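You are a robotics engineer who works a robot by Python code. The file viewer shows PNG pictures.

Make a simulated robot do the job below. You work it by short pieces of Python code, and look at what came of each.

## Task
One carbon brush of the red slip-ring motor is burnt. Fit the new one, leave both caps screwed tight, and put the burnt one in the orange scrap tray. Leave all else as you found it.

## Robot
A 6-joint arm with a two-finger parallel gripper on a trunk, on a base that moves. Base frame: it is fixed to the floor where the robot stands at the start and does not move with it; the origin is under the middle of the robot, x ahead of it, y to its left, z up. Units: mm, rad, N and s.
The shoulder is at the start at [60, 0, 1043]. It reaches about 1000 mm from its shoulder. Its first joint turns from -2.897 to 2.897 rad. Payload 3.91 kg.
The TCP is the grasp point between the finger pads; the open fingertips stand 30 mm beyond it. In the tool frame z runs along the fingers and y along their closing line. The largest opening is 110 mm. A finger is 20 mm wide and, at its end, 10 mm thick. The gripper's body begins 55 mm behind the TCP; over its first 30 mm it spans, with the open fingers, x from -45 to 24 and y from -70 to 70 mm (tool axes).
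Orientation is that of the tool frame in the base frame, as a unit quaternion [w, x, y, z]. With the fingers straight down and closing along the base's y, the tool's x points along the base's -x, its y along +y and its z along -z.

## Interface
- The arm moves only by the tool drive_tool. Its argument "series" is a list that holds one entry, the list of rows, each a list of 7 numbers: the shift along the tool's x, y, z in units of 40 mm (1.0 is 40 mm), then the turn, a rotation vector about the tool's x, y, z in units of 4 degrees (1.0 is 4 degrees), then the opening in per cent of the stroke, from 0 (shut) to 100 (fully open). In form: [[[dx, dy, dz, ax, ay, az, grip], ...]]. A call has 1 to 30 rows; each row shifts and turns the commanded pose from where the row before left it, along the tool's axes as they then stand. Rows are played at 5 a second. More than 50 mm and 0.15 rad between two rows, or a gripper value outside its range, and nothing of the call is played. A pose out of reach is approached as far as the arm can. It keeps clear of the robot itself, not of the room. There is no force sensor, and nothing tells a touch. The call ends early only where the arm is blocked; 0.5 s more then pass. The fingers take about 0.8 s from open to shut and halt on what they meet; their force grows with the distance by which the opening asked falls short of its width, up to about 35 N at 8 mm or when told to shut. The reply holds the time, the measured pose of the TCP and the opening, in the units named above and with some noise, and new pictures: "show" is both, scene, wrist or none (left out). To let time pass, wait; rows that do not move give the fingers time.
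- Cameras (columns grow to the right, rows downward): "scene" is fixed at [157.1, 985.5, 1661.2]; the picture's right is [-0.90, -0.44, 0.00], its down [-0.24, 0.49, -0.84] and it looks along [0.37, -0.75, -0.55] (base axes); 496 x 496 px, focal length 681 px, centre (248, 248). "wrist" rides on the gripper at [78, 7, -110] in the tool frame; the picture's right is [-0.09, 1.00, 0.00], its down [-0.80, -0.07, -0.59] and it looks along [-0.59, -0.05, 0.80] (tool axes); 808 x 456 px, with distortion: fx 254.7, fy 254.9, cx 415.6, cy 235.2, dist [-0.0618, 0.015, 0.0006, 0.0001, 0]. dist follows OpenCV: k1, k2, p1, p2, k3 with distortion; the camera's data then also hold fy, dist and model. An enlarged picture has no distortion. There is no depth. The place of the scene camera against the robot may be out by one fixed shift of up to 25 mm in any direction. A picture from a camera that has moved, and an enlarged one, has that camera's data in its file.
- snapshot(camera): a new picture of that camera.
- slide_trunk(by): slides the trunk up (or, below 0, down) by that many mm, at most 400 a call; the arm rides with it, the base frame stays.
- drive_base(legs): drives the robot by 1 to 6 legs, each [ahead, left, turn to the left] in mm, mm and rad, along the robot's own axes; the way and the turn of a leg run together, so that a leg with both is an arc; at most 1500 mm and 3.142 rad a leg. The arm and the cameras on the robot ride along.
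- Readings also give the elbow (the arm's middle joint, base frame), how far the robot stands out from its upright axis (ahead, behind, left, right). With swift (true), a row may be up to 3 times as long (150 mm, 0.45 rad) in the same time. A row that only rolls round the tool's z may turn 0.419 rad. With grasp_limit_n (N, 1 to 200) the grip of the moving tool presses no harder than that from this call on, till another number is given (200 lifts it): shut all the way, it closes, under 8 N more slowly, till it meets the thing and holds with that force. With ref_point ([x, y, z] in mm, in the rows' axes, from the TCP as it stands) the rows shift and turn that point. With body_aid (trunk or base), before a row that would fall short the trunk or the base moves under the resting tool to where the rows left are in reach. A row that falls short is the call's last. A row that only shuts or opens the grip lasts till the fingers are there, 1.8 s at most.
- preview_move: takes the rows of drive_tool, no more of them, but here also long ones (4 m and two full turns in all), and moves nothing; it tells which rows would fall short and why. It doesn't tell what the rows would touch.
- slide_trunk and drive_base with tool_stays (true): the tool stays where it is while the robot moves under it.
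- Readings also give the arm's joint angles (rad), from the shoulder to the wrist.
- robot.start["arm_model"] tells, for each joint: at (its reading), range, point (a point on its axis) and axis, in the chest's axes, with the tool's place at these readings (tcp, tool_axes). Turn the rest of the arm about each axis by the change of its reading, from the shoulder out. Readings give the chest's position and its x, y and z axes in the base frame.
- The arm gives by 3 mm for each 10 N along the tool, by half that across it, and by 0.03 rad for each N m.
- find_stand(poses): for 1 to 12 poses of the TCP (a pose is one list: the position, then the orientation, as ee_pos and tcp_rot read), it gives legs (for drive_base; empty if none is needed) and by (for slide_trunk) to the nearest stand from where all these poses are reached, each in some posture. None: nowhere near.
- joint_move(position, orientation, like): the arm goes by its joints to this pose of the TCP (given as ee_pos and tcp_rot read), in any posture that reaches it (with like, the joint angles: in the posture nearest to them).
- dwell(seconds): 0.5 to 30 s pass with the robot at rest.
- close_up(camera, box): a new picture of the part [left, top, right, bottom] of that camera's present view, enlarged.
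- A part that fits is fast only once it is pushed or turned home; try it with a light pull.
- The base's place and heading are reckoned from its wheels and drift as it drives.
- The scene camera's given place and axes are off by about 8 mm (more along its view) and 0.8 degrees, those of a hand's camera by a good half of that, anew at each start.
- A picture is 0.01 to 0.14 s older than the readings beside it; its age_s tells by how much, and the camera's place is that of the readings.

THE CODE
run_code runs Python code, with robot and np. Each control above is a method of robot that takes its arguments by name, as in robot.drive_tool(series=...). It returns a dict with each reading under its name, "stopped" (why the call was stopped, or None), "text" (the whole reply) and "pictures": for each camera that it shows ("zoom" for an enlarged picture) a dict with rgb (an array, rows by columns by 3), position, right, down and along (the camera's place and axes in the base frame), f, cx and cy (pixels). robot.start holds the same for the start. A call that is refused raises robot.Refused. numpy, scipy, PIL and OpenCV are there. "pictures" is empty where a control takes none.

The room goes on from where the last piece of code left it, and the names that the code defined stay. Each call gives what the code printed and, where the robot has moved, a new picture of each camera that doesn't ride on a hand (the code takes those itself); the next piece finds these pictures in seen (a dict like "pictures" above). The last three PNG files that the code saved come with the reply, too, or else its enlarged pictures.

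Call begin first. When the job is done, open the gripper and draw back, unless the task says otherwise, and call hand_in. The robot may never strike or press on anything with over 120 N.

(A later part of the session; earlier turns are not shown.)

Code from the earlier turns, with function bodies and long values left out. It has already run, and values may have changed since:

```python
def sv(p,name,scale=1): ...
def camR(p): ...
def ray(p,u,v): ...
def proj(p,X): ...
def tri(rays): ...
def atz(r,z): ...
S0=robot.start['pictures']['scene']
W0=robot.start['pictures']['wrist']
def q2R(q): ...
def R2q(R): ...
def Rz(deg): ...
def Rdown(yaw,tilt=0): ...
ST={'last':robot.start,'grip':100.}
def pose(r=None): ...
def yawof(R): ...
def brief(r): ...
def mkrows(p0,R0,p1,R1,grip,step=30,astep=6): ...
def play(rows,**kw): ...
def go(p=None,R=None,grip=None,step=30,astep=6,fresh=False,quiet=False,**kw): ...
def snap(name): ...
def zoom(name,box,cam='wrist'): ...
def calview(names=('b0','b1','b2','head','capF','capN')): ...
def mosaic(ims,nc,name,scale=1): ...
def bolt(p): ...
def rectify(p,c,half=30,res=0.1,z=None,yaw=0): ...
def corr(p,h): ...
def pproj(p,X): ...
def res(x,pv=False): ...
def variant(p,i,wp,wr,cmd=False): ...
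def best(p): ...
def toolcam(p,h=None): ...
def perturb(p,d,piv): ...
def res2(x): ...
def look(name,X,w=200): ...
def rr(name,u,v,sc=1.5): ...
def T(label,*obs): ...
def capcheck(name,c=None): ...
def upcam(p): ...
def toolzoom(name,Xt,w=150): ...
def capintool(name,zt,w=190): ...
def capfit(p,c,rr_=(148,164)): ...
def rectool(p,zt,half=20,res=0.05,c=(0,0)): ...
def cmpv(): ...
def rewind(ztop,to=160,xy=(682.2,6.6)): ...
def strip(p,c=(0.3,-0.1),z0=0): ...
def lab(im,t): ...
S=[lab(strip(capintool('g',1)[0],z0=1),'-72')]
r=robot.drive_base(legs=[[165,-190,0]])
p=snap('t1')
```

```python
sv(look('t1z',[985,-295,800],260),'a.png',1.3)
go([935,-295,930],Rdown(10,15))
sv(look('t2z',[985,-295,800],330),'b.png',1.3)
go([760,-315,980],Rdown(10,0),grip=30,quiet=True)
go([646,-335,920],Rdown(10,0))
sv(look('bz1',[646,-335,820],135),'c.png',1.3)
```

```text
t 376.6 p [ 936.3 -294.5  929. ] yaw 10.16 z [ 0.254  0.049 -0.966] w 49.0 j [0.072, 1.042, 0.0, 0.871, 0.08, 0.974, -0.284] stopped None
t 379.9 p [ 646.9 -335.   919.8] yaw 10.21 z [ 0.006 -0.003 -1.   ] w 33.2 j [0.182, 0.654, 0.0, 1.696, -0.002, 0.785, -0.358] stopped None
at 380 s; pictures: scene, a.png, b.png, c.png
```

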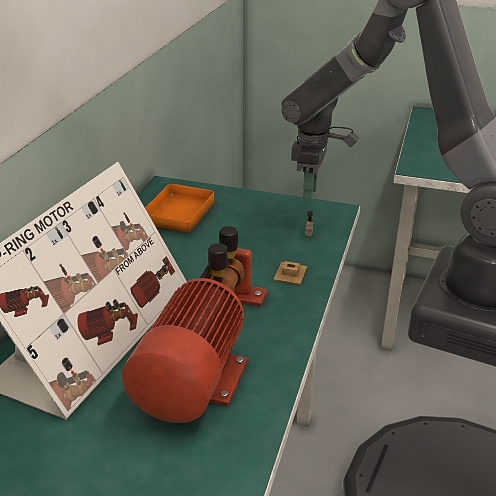

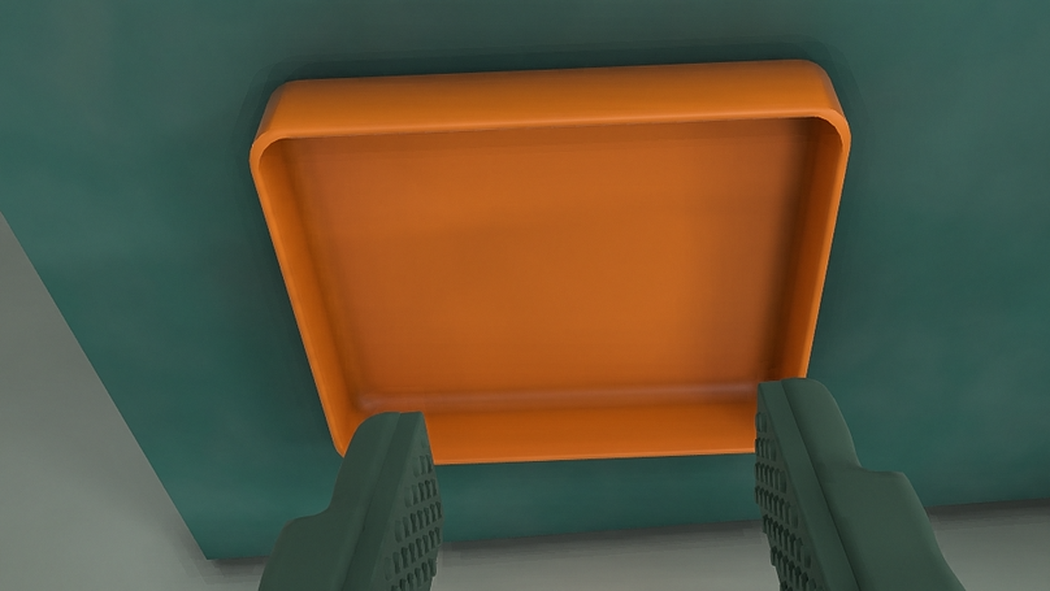

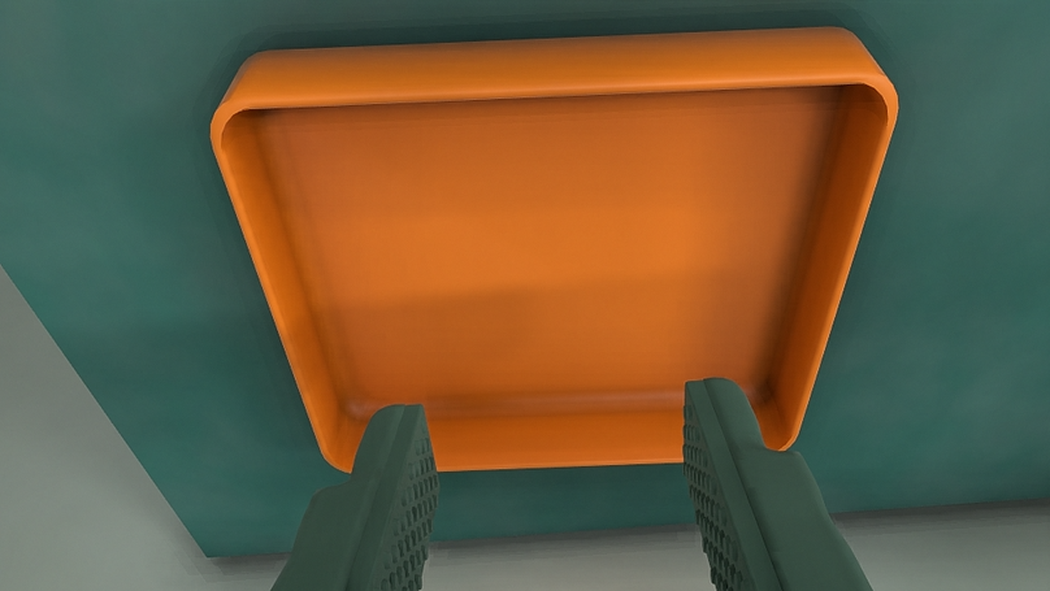

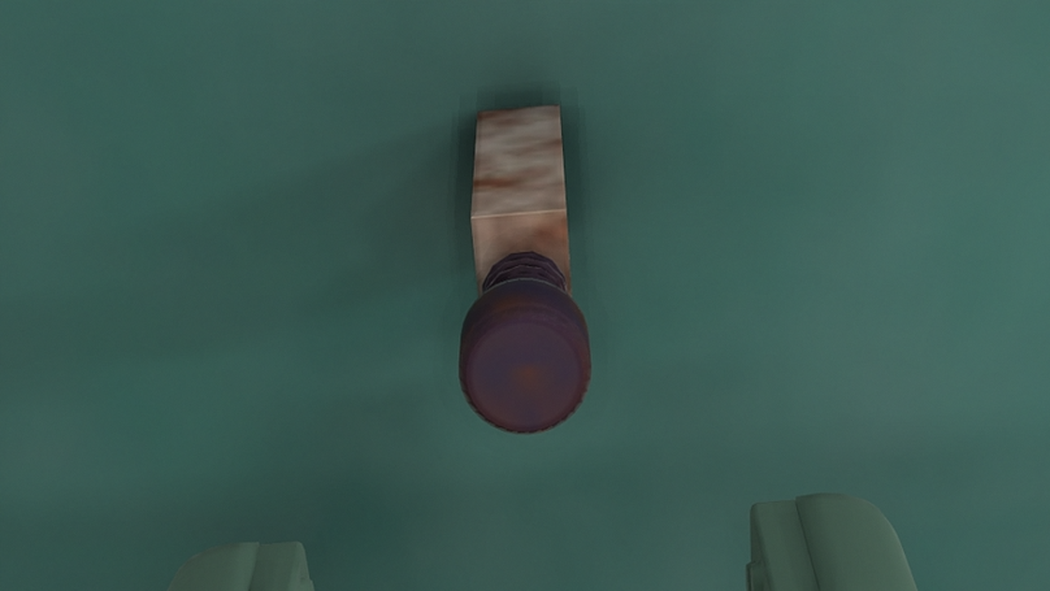

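```python
a=T('rim near -y',('t1z',265,148,1.3),('t2z',229,119,1.3))
b=T('rim near +y',('t1z',833,123,1.3),('t2z',880,91,1.3))
for uv in [(229,119),(880,91),(335,466),(788,445)]: print(atz(rr('t2z',*uv,1.3),808))
for uv in [(265,50),(838,28)]: print('bottom',atz(rr('t2z',*uv,1.3),782))
print('floor',atz(rr('t2z',560,402,1.3),783))
BH=atz(rr('bz1',526,372,1.3),845.0); print('head',BH)
print(atz(rr('bz1',519,213,1.3),821.7),atz(rr('bz1',518,108,1.3),779.3))
Rg=Rdown(10,-48)
G=np.array([BH[0],BH[1],813.5])-Rg[:,2]*22
print(G)
rows=mkrows(ST['cp'],ST['cR'],G-Rg[:,2]*60,Rg,30,step=400,astep=90)+mkrows(G-Rg[:,2]*60,Rg,G,Rg,30,step=400)+mkrows(G,Rg,G+[0,0,100],Rg,30,step=400)+mkrows(G+[0,0,100],Rg,np.array([965,-295,900.]),Rdown(10,38),30,step=400,astep=45)+mkrows(np.array([965,-295,900.]),Rdown(10,38),np.array([965,-295,805.]),Rdown(10,38),30,step=400)
print(robot.preview_move(series=[rows])['text'])
```

```text
rim near -y [ 920.757 -367.805  826.624] [0.06 0.06]
rim near +y [ 908.655 -214.91   814.206] [0.49 0.49]
[ 929.021 -373.753  808.   ]
[ 910.462 -212.431  808.   ]
[1052.547 -363.108  808.   ]
[1031.436 -194.73   808.   ]
bottom [ 922.235 -368.695  782.   ]
bottom [ 905.634 -218.142  782.   ]
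floor [1037.653 -278.563  783.   ]
head [ 643.687 -335.875  845.   ]
[ 635.835 -337.242  821.7  ] [ 636.506 -337.292  779.3  ]
[ 659.787 -333.036  828.221]
every row is in reach
at 380 s; pictures: scene
```

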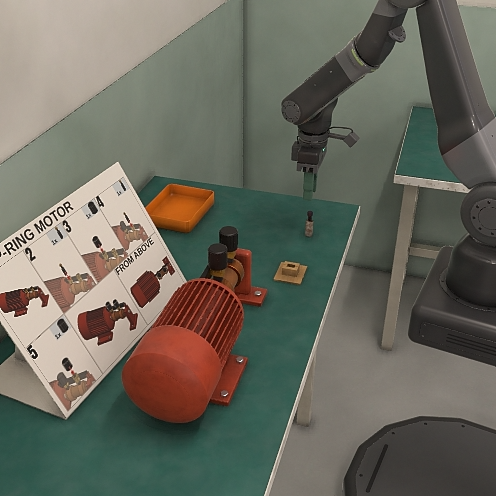

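```python
tip=np.array([BH[0]-0.3,BH[1]-0.1,806.0]); G=tip-Rg[:,2]*30
go([690,-327,920],Rdown(10,-24),quiet=True)
go(G-Rg[:,2]*60,Rg)
go(G-Rg[:,2]*25,step=8)
p=toolzoom('q',[0,0,40],160); sv(p,'a.png',1.3)
print('head',atz(ray(best(p),404,228),845))
c=proj(S0,[660,-335,830])[0]
sv(zoom('s',[c[0]-52,c[1]-52,c[0]+41,c[1]+41],'scene'),'b.png',1.5)
```

```text
t 382.2 p [ 712.2 -325.3  866. ] yaw 10.00 z [-0.73  -0.13  -0.671] w 33.2 j [0.066, 1.18, 0.0, 1.037, -0.182, 1.74, -0.195] stopped None
t 383.6 p [ 686.1 -329.4  842.1] yaw 10.16 z [-0.73  -0.131 -0.671] w 33.2 j [0.077, 1.182, 0.0, 1.131, -0.187, 1.644, -0.187] stopped None
head [ 667.368 -332.029  845.   ]
at 384 s; pictures: scene, a.png, b.png
```

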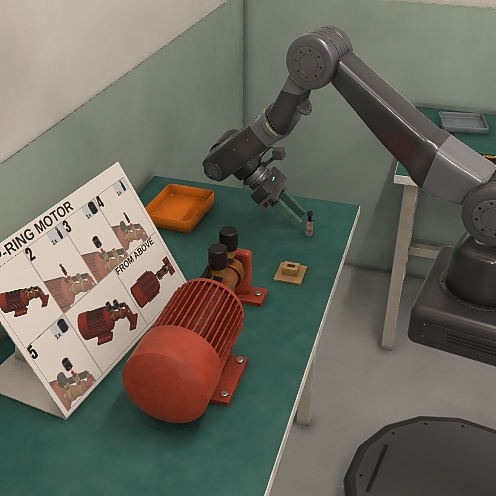

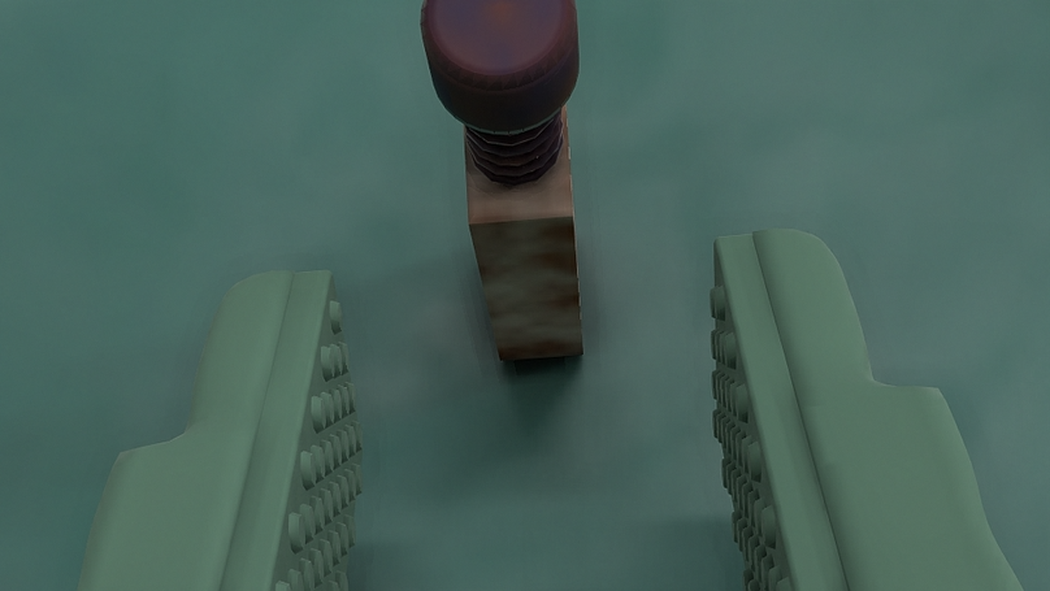

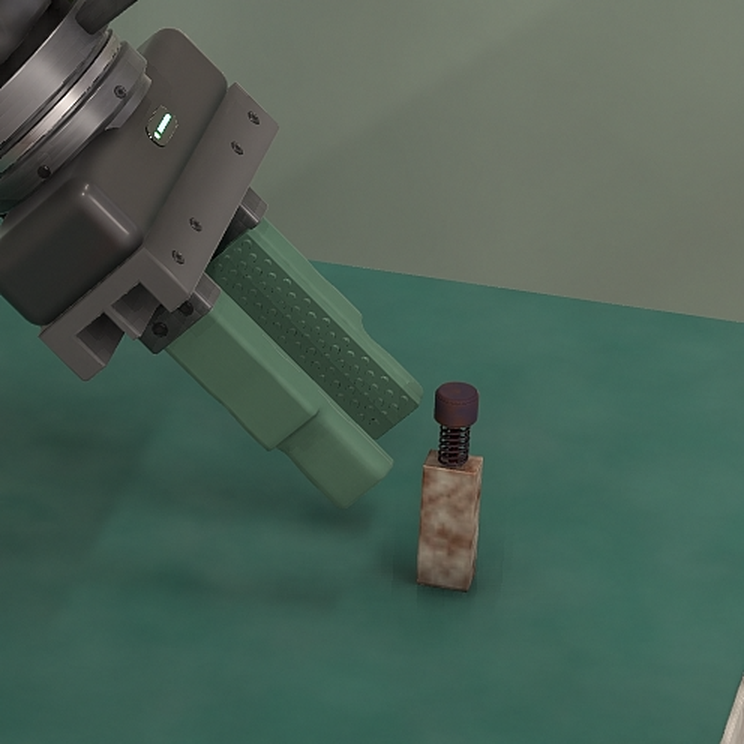

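```python
print(atz(rr('q',521,220,1.3),821.7),atz(rr('q',541,357,1.3),779.3))
go(G,step=6)
go(grip=0,grasp_limit_n=20)
sv(toolzoom('q2',[0,0,25],200),'a.png')
go(G+[0,0,60],step=10)
c=proj(S0,[660,-335,880])[0]
sv(zoom('s',[c[0]-52,c[1]-42,c[0]+41,c[1]+51],'scene'),'b.png',1.5)
```

```text
[ 651.182 -335.648  821.7  ] [ 650.685 -335.879  779.3  ]
t 385.0 p [ 666.  -333.2  824.5] yaw 10.15 z [-0.728 -0.131 -0.673] w 33.2 j [0.086, 1.183, 0.0, 1.199, -0.192, 1.573, -0.178] stopped None
t 387.2 p [ 666.3 -333.   824.3] yaw 10.02 z [-0.731 -0.13  -0.669] w 9.0 j [0.084, 1.185, 0.0, 1.196, -0.194, 1.578, -0.176] stopped None
t 388.9 p [ 668.6 -332.9  885.9] yaw 10.02 z [-0.731 -0.13  -0.669] w 9.0 j [0.086, 1.079, 0.0, 1.211, -0.194, 1.669, -0.195] stopped None
at 389 s; pictures: scene, a.png, b.png
```

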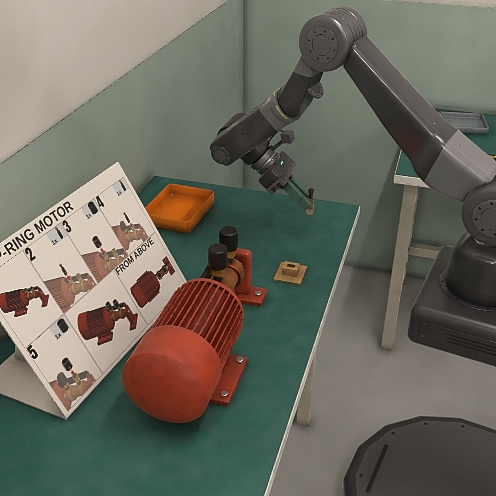

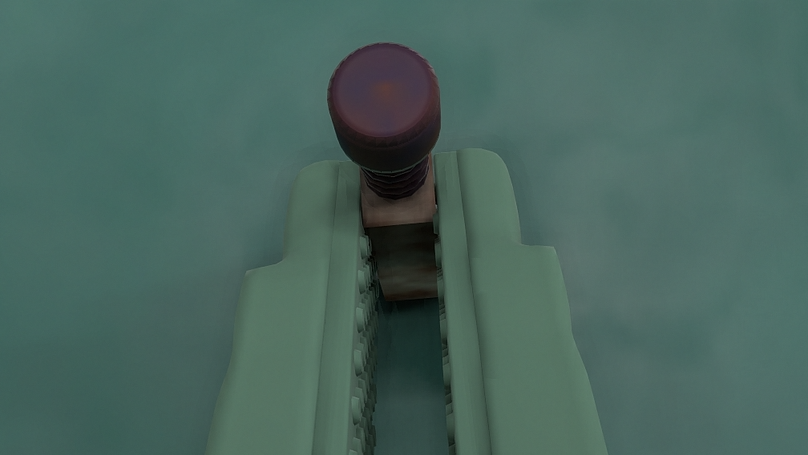

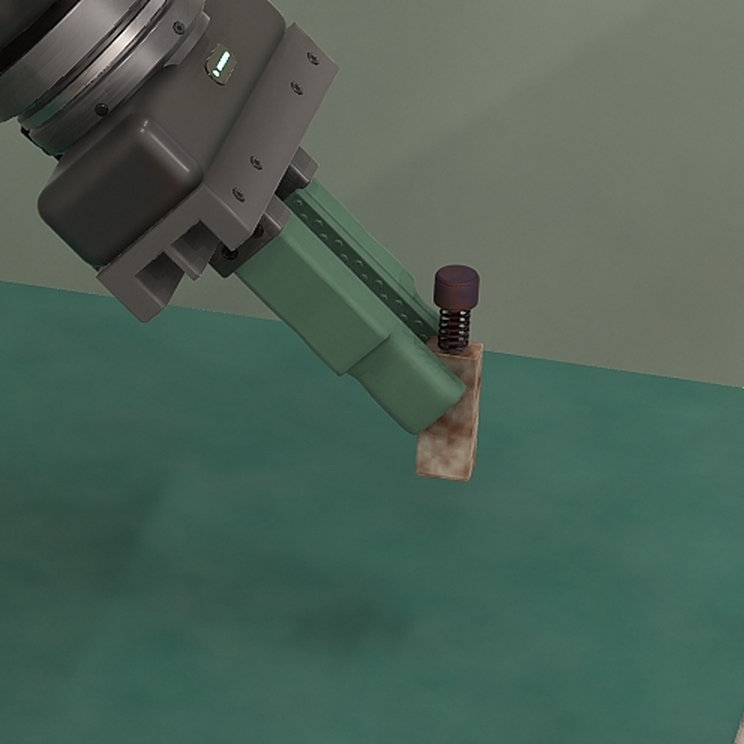

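```python
go([800,-310,930],Rdown(10,-5),astep=5,step=20)
go([970,-288,880],Rdown(10,41),astep=5,step=20)
go([970,-288,840],step=10)
sv(snap('tmp'),'a.png',1.3)
sv(zoom('s',[135,140,235,240],'scene'),'b.png',1.8)
```

```text
t 391.1 p [ 801.8 -310.2  929.9] yaw 9.99 z [-0.085 -0.015 -0.996] w 9.0 j [0.084, 0.906, 0.0, 1.152, -0.026, 1.164, -0.246] stopped None
t 393.6 p [ 972.1 -288.7  881.1] yaw 10.16 z [ 0.65   0.112 -0.752] w 9.0 j [0.101, 1.077, 0.0, 1.028, 0.503, 0.374, -0.684] stopped None
t 394.7 p [ 971.8 -288.8  841. ] yaw 10.10 z [ 0.65   0.114 -0.752] w 9.0 j [0.105, 1.143, 0.0, 1.012, 0.581, 0.332, -0.77] stopped None
at 395 s; pictures: scene, a.png, b.png
```

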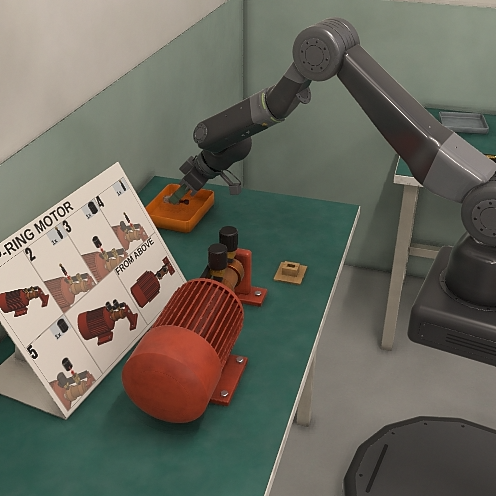

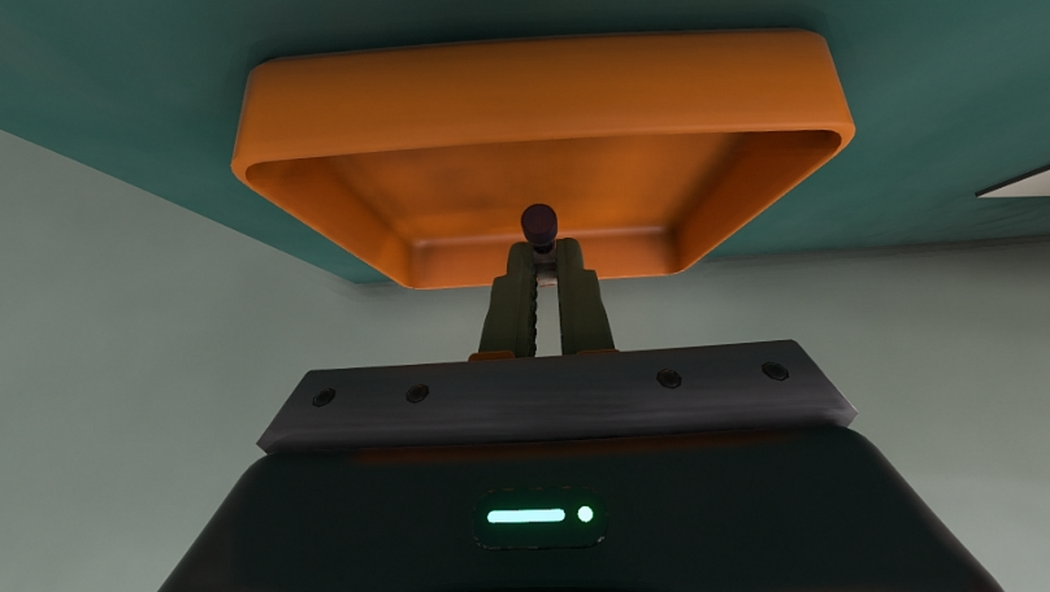

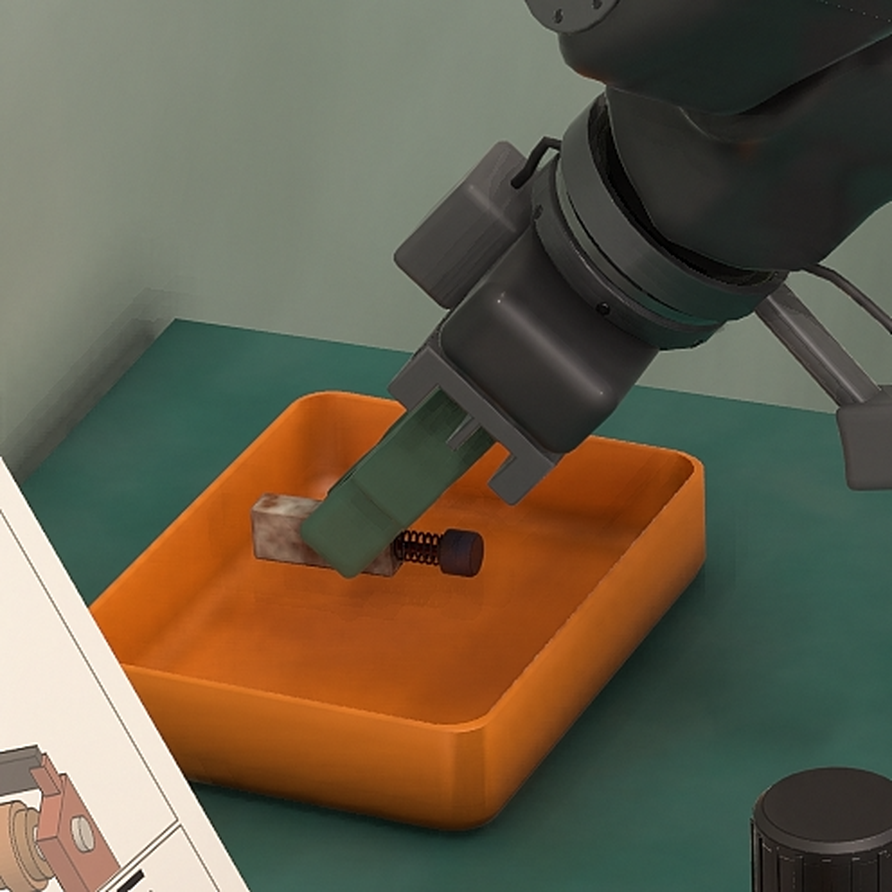

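```python
for z in (824,818,815,813,811.5,810):
    r=go([968,-288,z],step=5)
    if r['ee_pos'][2]-z>2.3: print('touch'); break
sv(zoom('s',[135,140,235,240],'scene'),'b.png',1.8)
```

```text
t 395.8 p [ 969.  -288.6  823.9] yaw 10.10 z [ 0.65   0.114 -0.752] w 9.0 j [0.108, 1.168, 0.0, 1.009, 0.62, 0.316, -0.813] stopped None
t 396.6 p [ 969.9 -287.7  817.2] yaw 10.16 z [ 0.65   0.112 -0.752] w 9.0 j [0.108, 1.18, 0.0, 1.004, 0.632, 0.312, -0.826] stopped None
t 397.0 p [ 969.1 -287.1  815.2] yaw 10.10 z [ 0.65   0.114 -0.752] w 9.0 j [0.108, 1.182, 0.0, 1.004, 0.637, 0.311, -0.831] stopped None
t 397.4 p [ 969.7 -288.6  816.5] yaw 10.11 z [ 0.651  0.114 -0.75 ] w 9.0 j [0.11, 1.185, 0.0, 1.002, 0.644, 0.311, -0.838] stopped None
touch
at 397 s; pictures: scene, b.png
```

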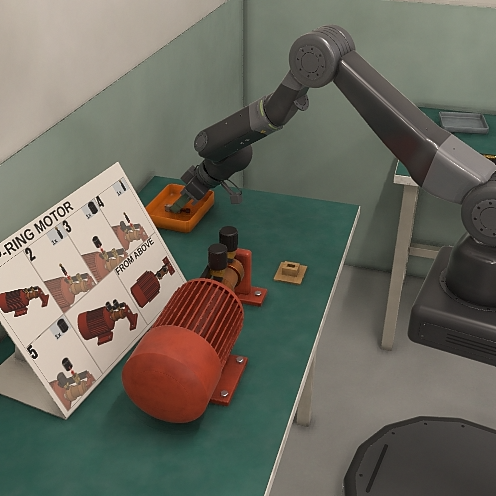

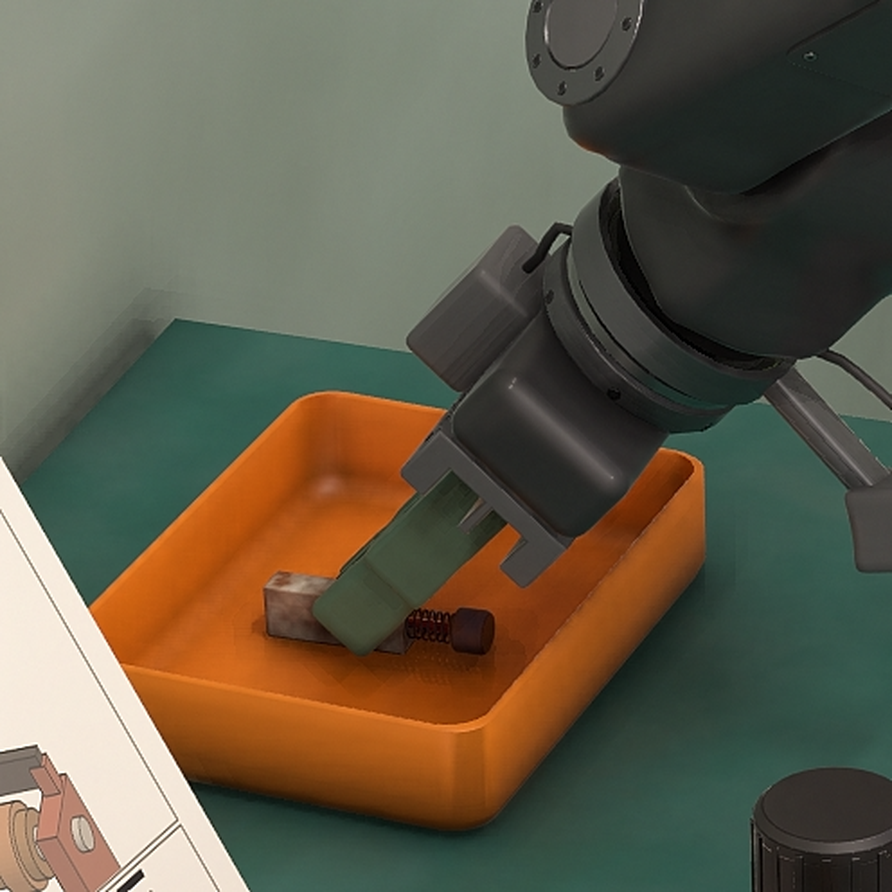

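```python
go([968,-288,812])
go(grip=12); go(grip=30)
go([955,-290,880],step=10)
go([930,-295,960],Rdown(10,15),grip=100)
sv(look('tmp',[980,-288,790],300),'a.png',1.3)
sv(zoom('s',[135,150,235,250],'scene'),'b.png',1.5)
```

```text
t 397.7 p [ 969.7 -288.6  816.4] yaw 10.04 z [ 0.655  0.111 -0.748] w 9.0 j [0.11, 1.185, 0.0, 1.002, 0.653, 0.307, -0.848] stopped None
t 398.3 p [ 968.3 -288.   812.5] yaw 10.29 z [ 0.648  0.112 -0.753] w 12.9 j [0.108, 1.187, 0.0, 1.004, 0.634, 0.307, -0.829] stopped None
t 398.9 p [ 969.8 -289.5  813.3] yaw 10.33 z [ 0.648  0.11  -0.754] w 32.7 j [0.108, 1.189, 0.0, 1.0, 0.627, 0.311, -0.822] stopped None
t 400.8 p [ 956.4 -291.5  880.4] yaw 10.33 z [ 0.648  0.11  -0.754] w 32.7 j [0.11, 1.056, 0.0, 1.075, 0.538, 0.36, -0.73] stopped None
t 402.3 p [ 930.9 -296.8  960.4] yaw 10.10 z [ 0.261  0.043 -0.964] w 109.8 j [0.075, 0.993, 0.0, 0.878, 0.073, 1.009, -0.281] stopped None
at 402 s; pictures: scene, a.png, b.png
```

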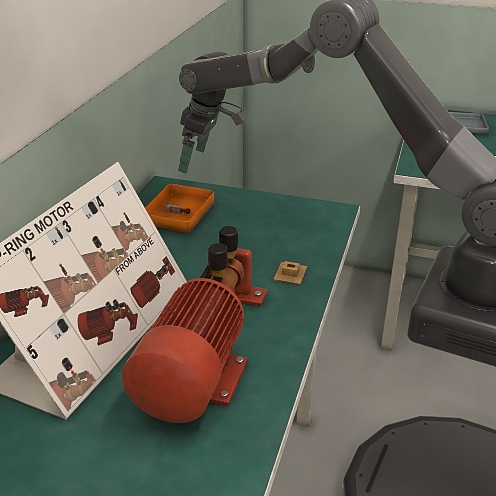

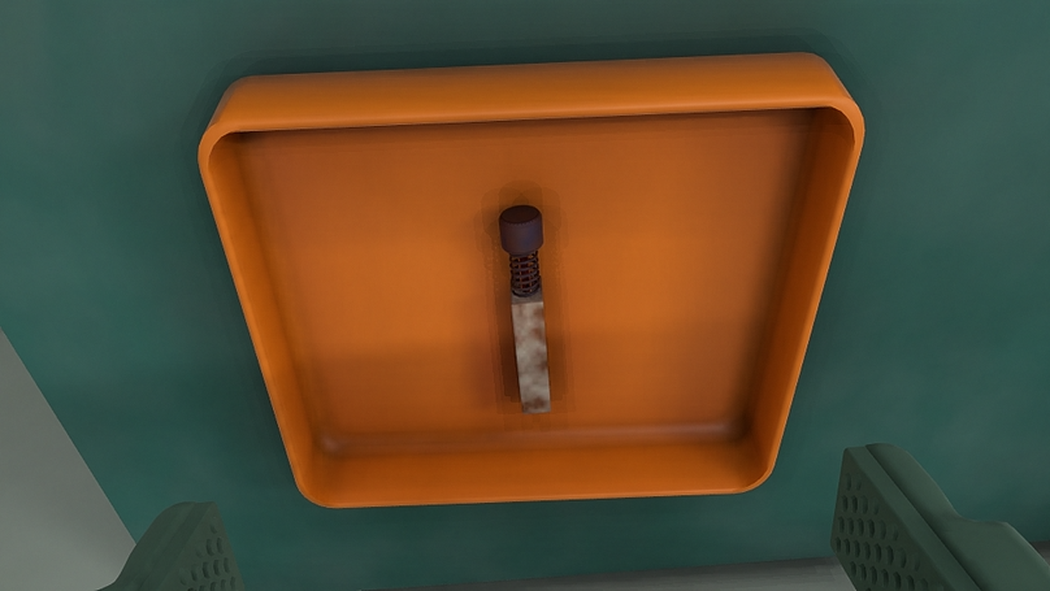

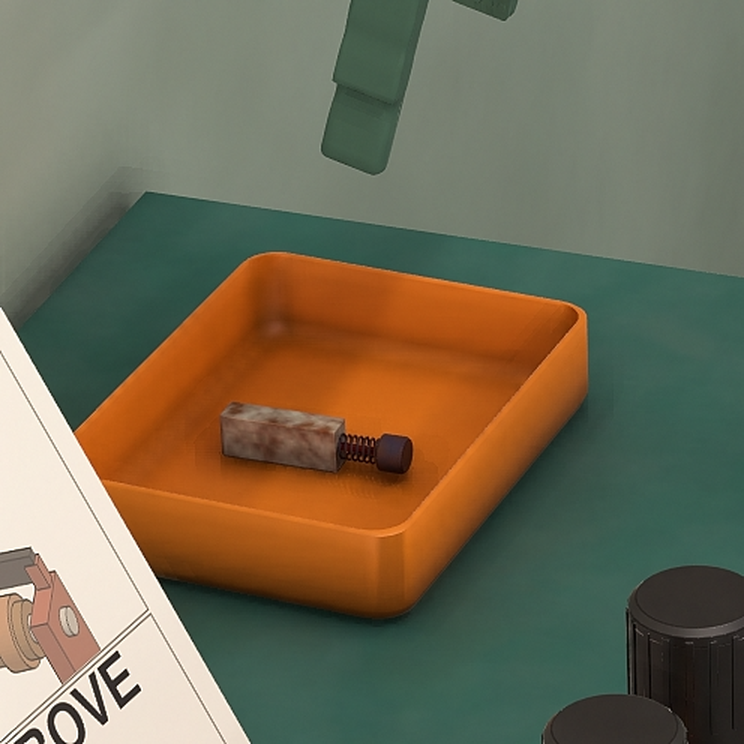

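```python
go([600,-380,1120],Rdown(0),grasp_limit_n=200)
robot.dwell(seconds=2)
s=robot.snapshot(camera='scene')['pictures']['scene']
mosaic([np.asarray(S0['rgb']),np.asarray(s['rgb'])],2,'a.png',1.5)
sv(zoom('s',[180,200,320,340],'scene'),'b.png',2)
```

```text
t 405.4 p [ 600.6 -381.5 1120. ] yaw 0.46 z [ 0.006 -0.002 -1.   ] w 109.8 j [0.309, 0.305, 0.0, 1.529, 0.0, 1.3, -0.318] stopped None
at 407 s; pictures: scene, a.png, b.png
```

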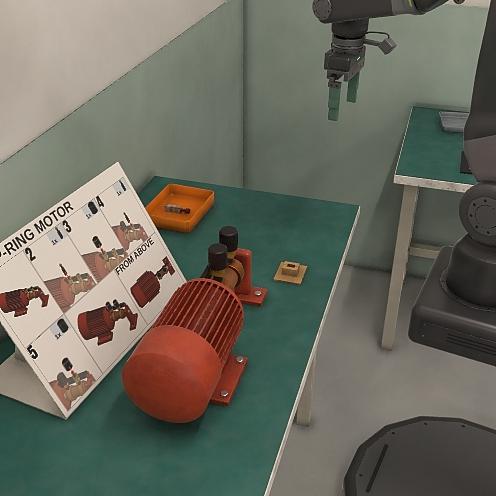

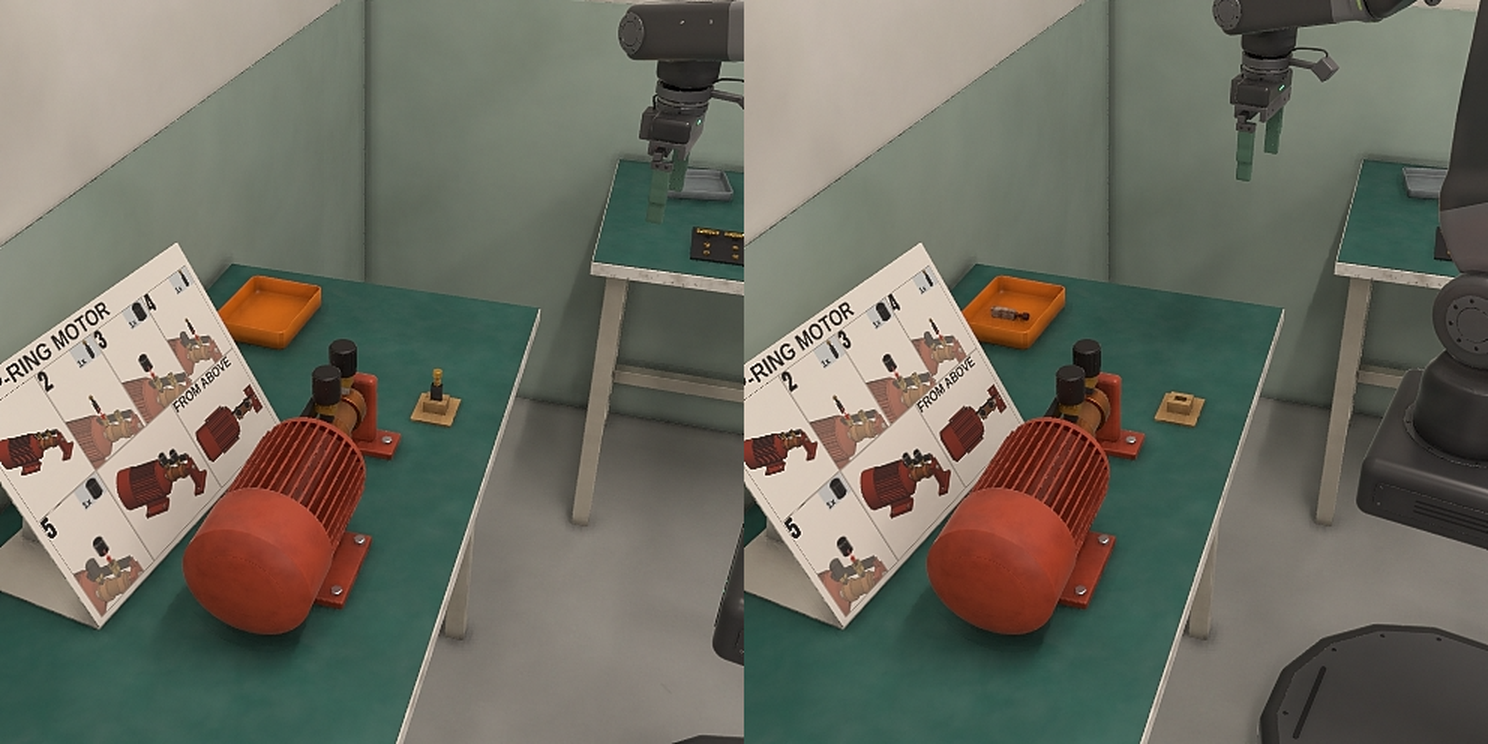

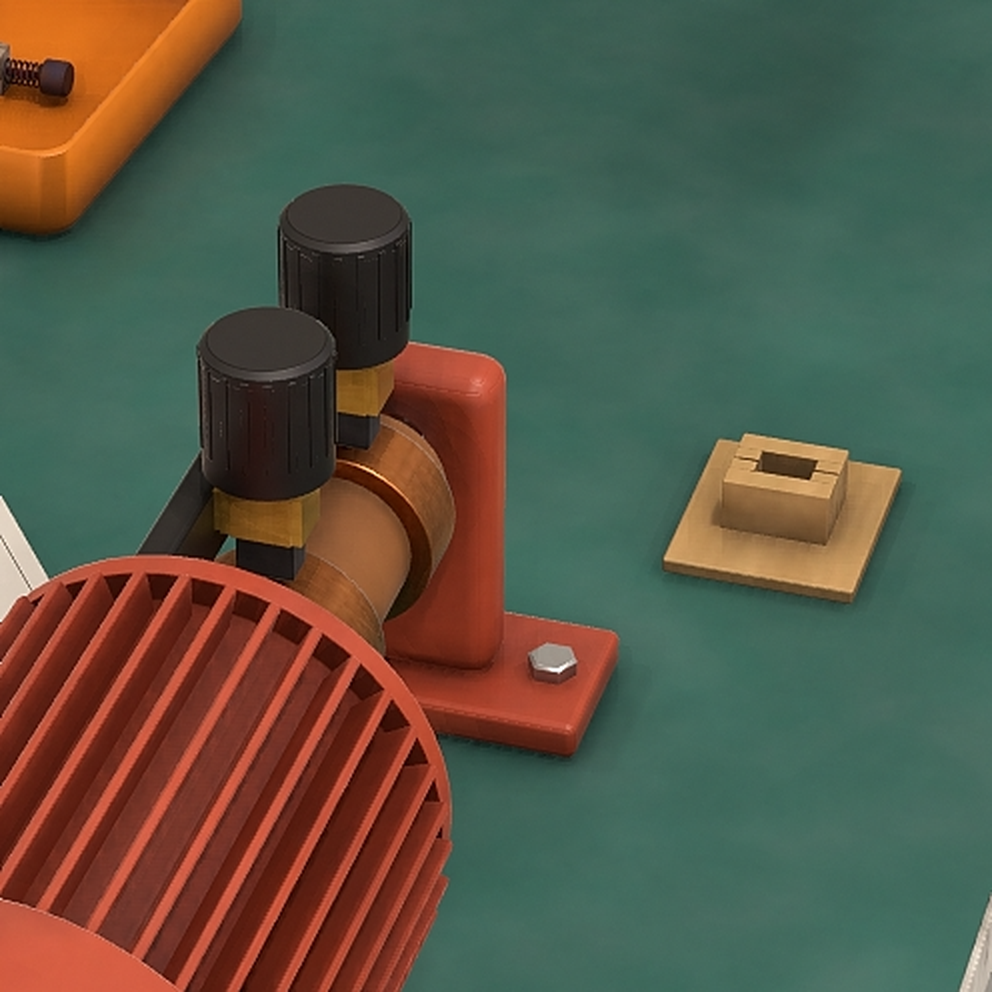

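Request:
hand_in()

```text
Handed in.
```

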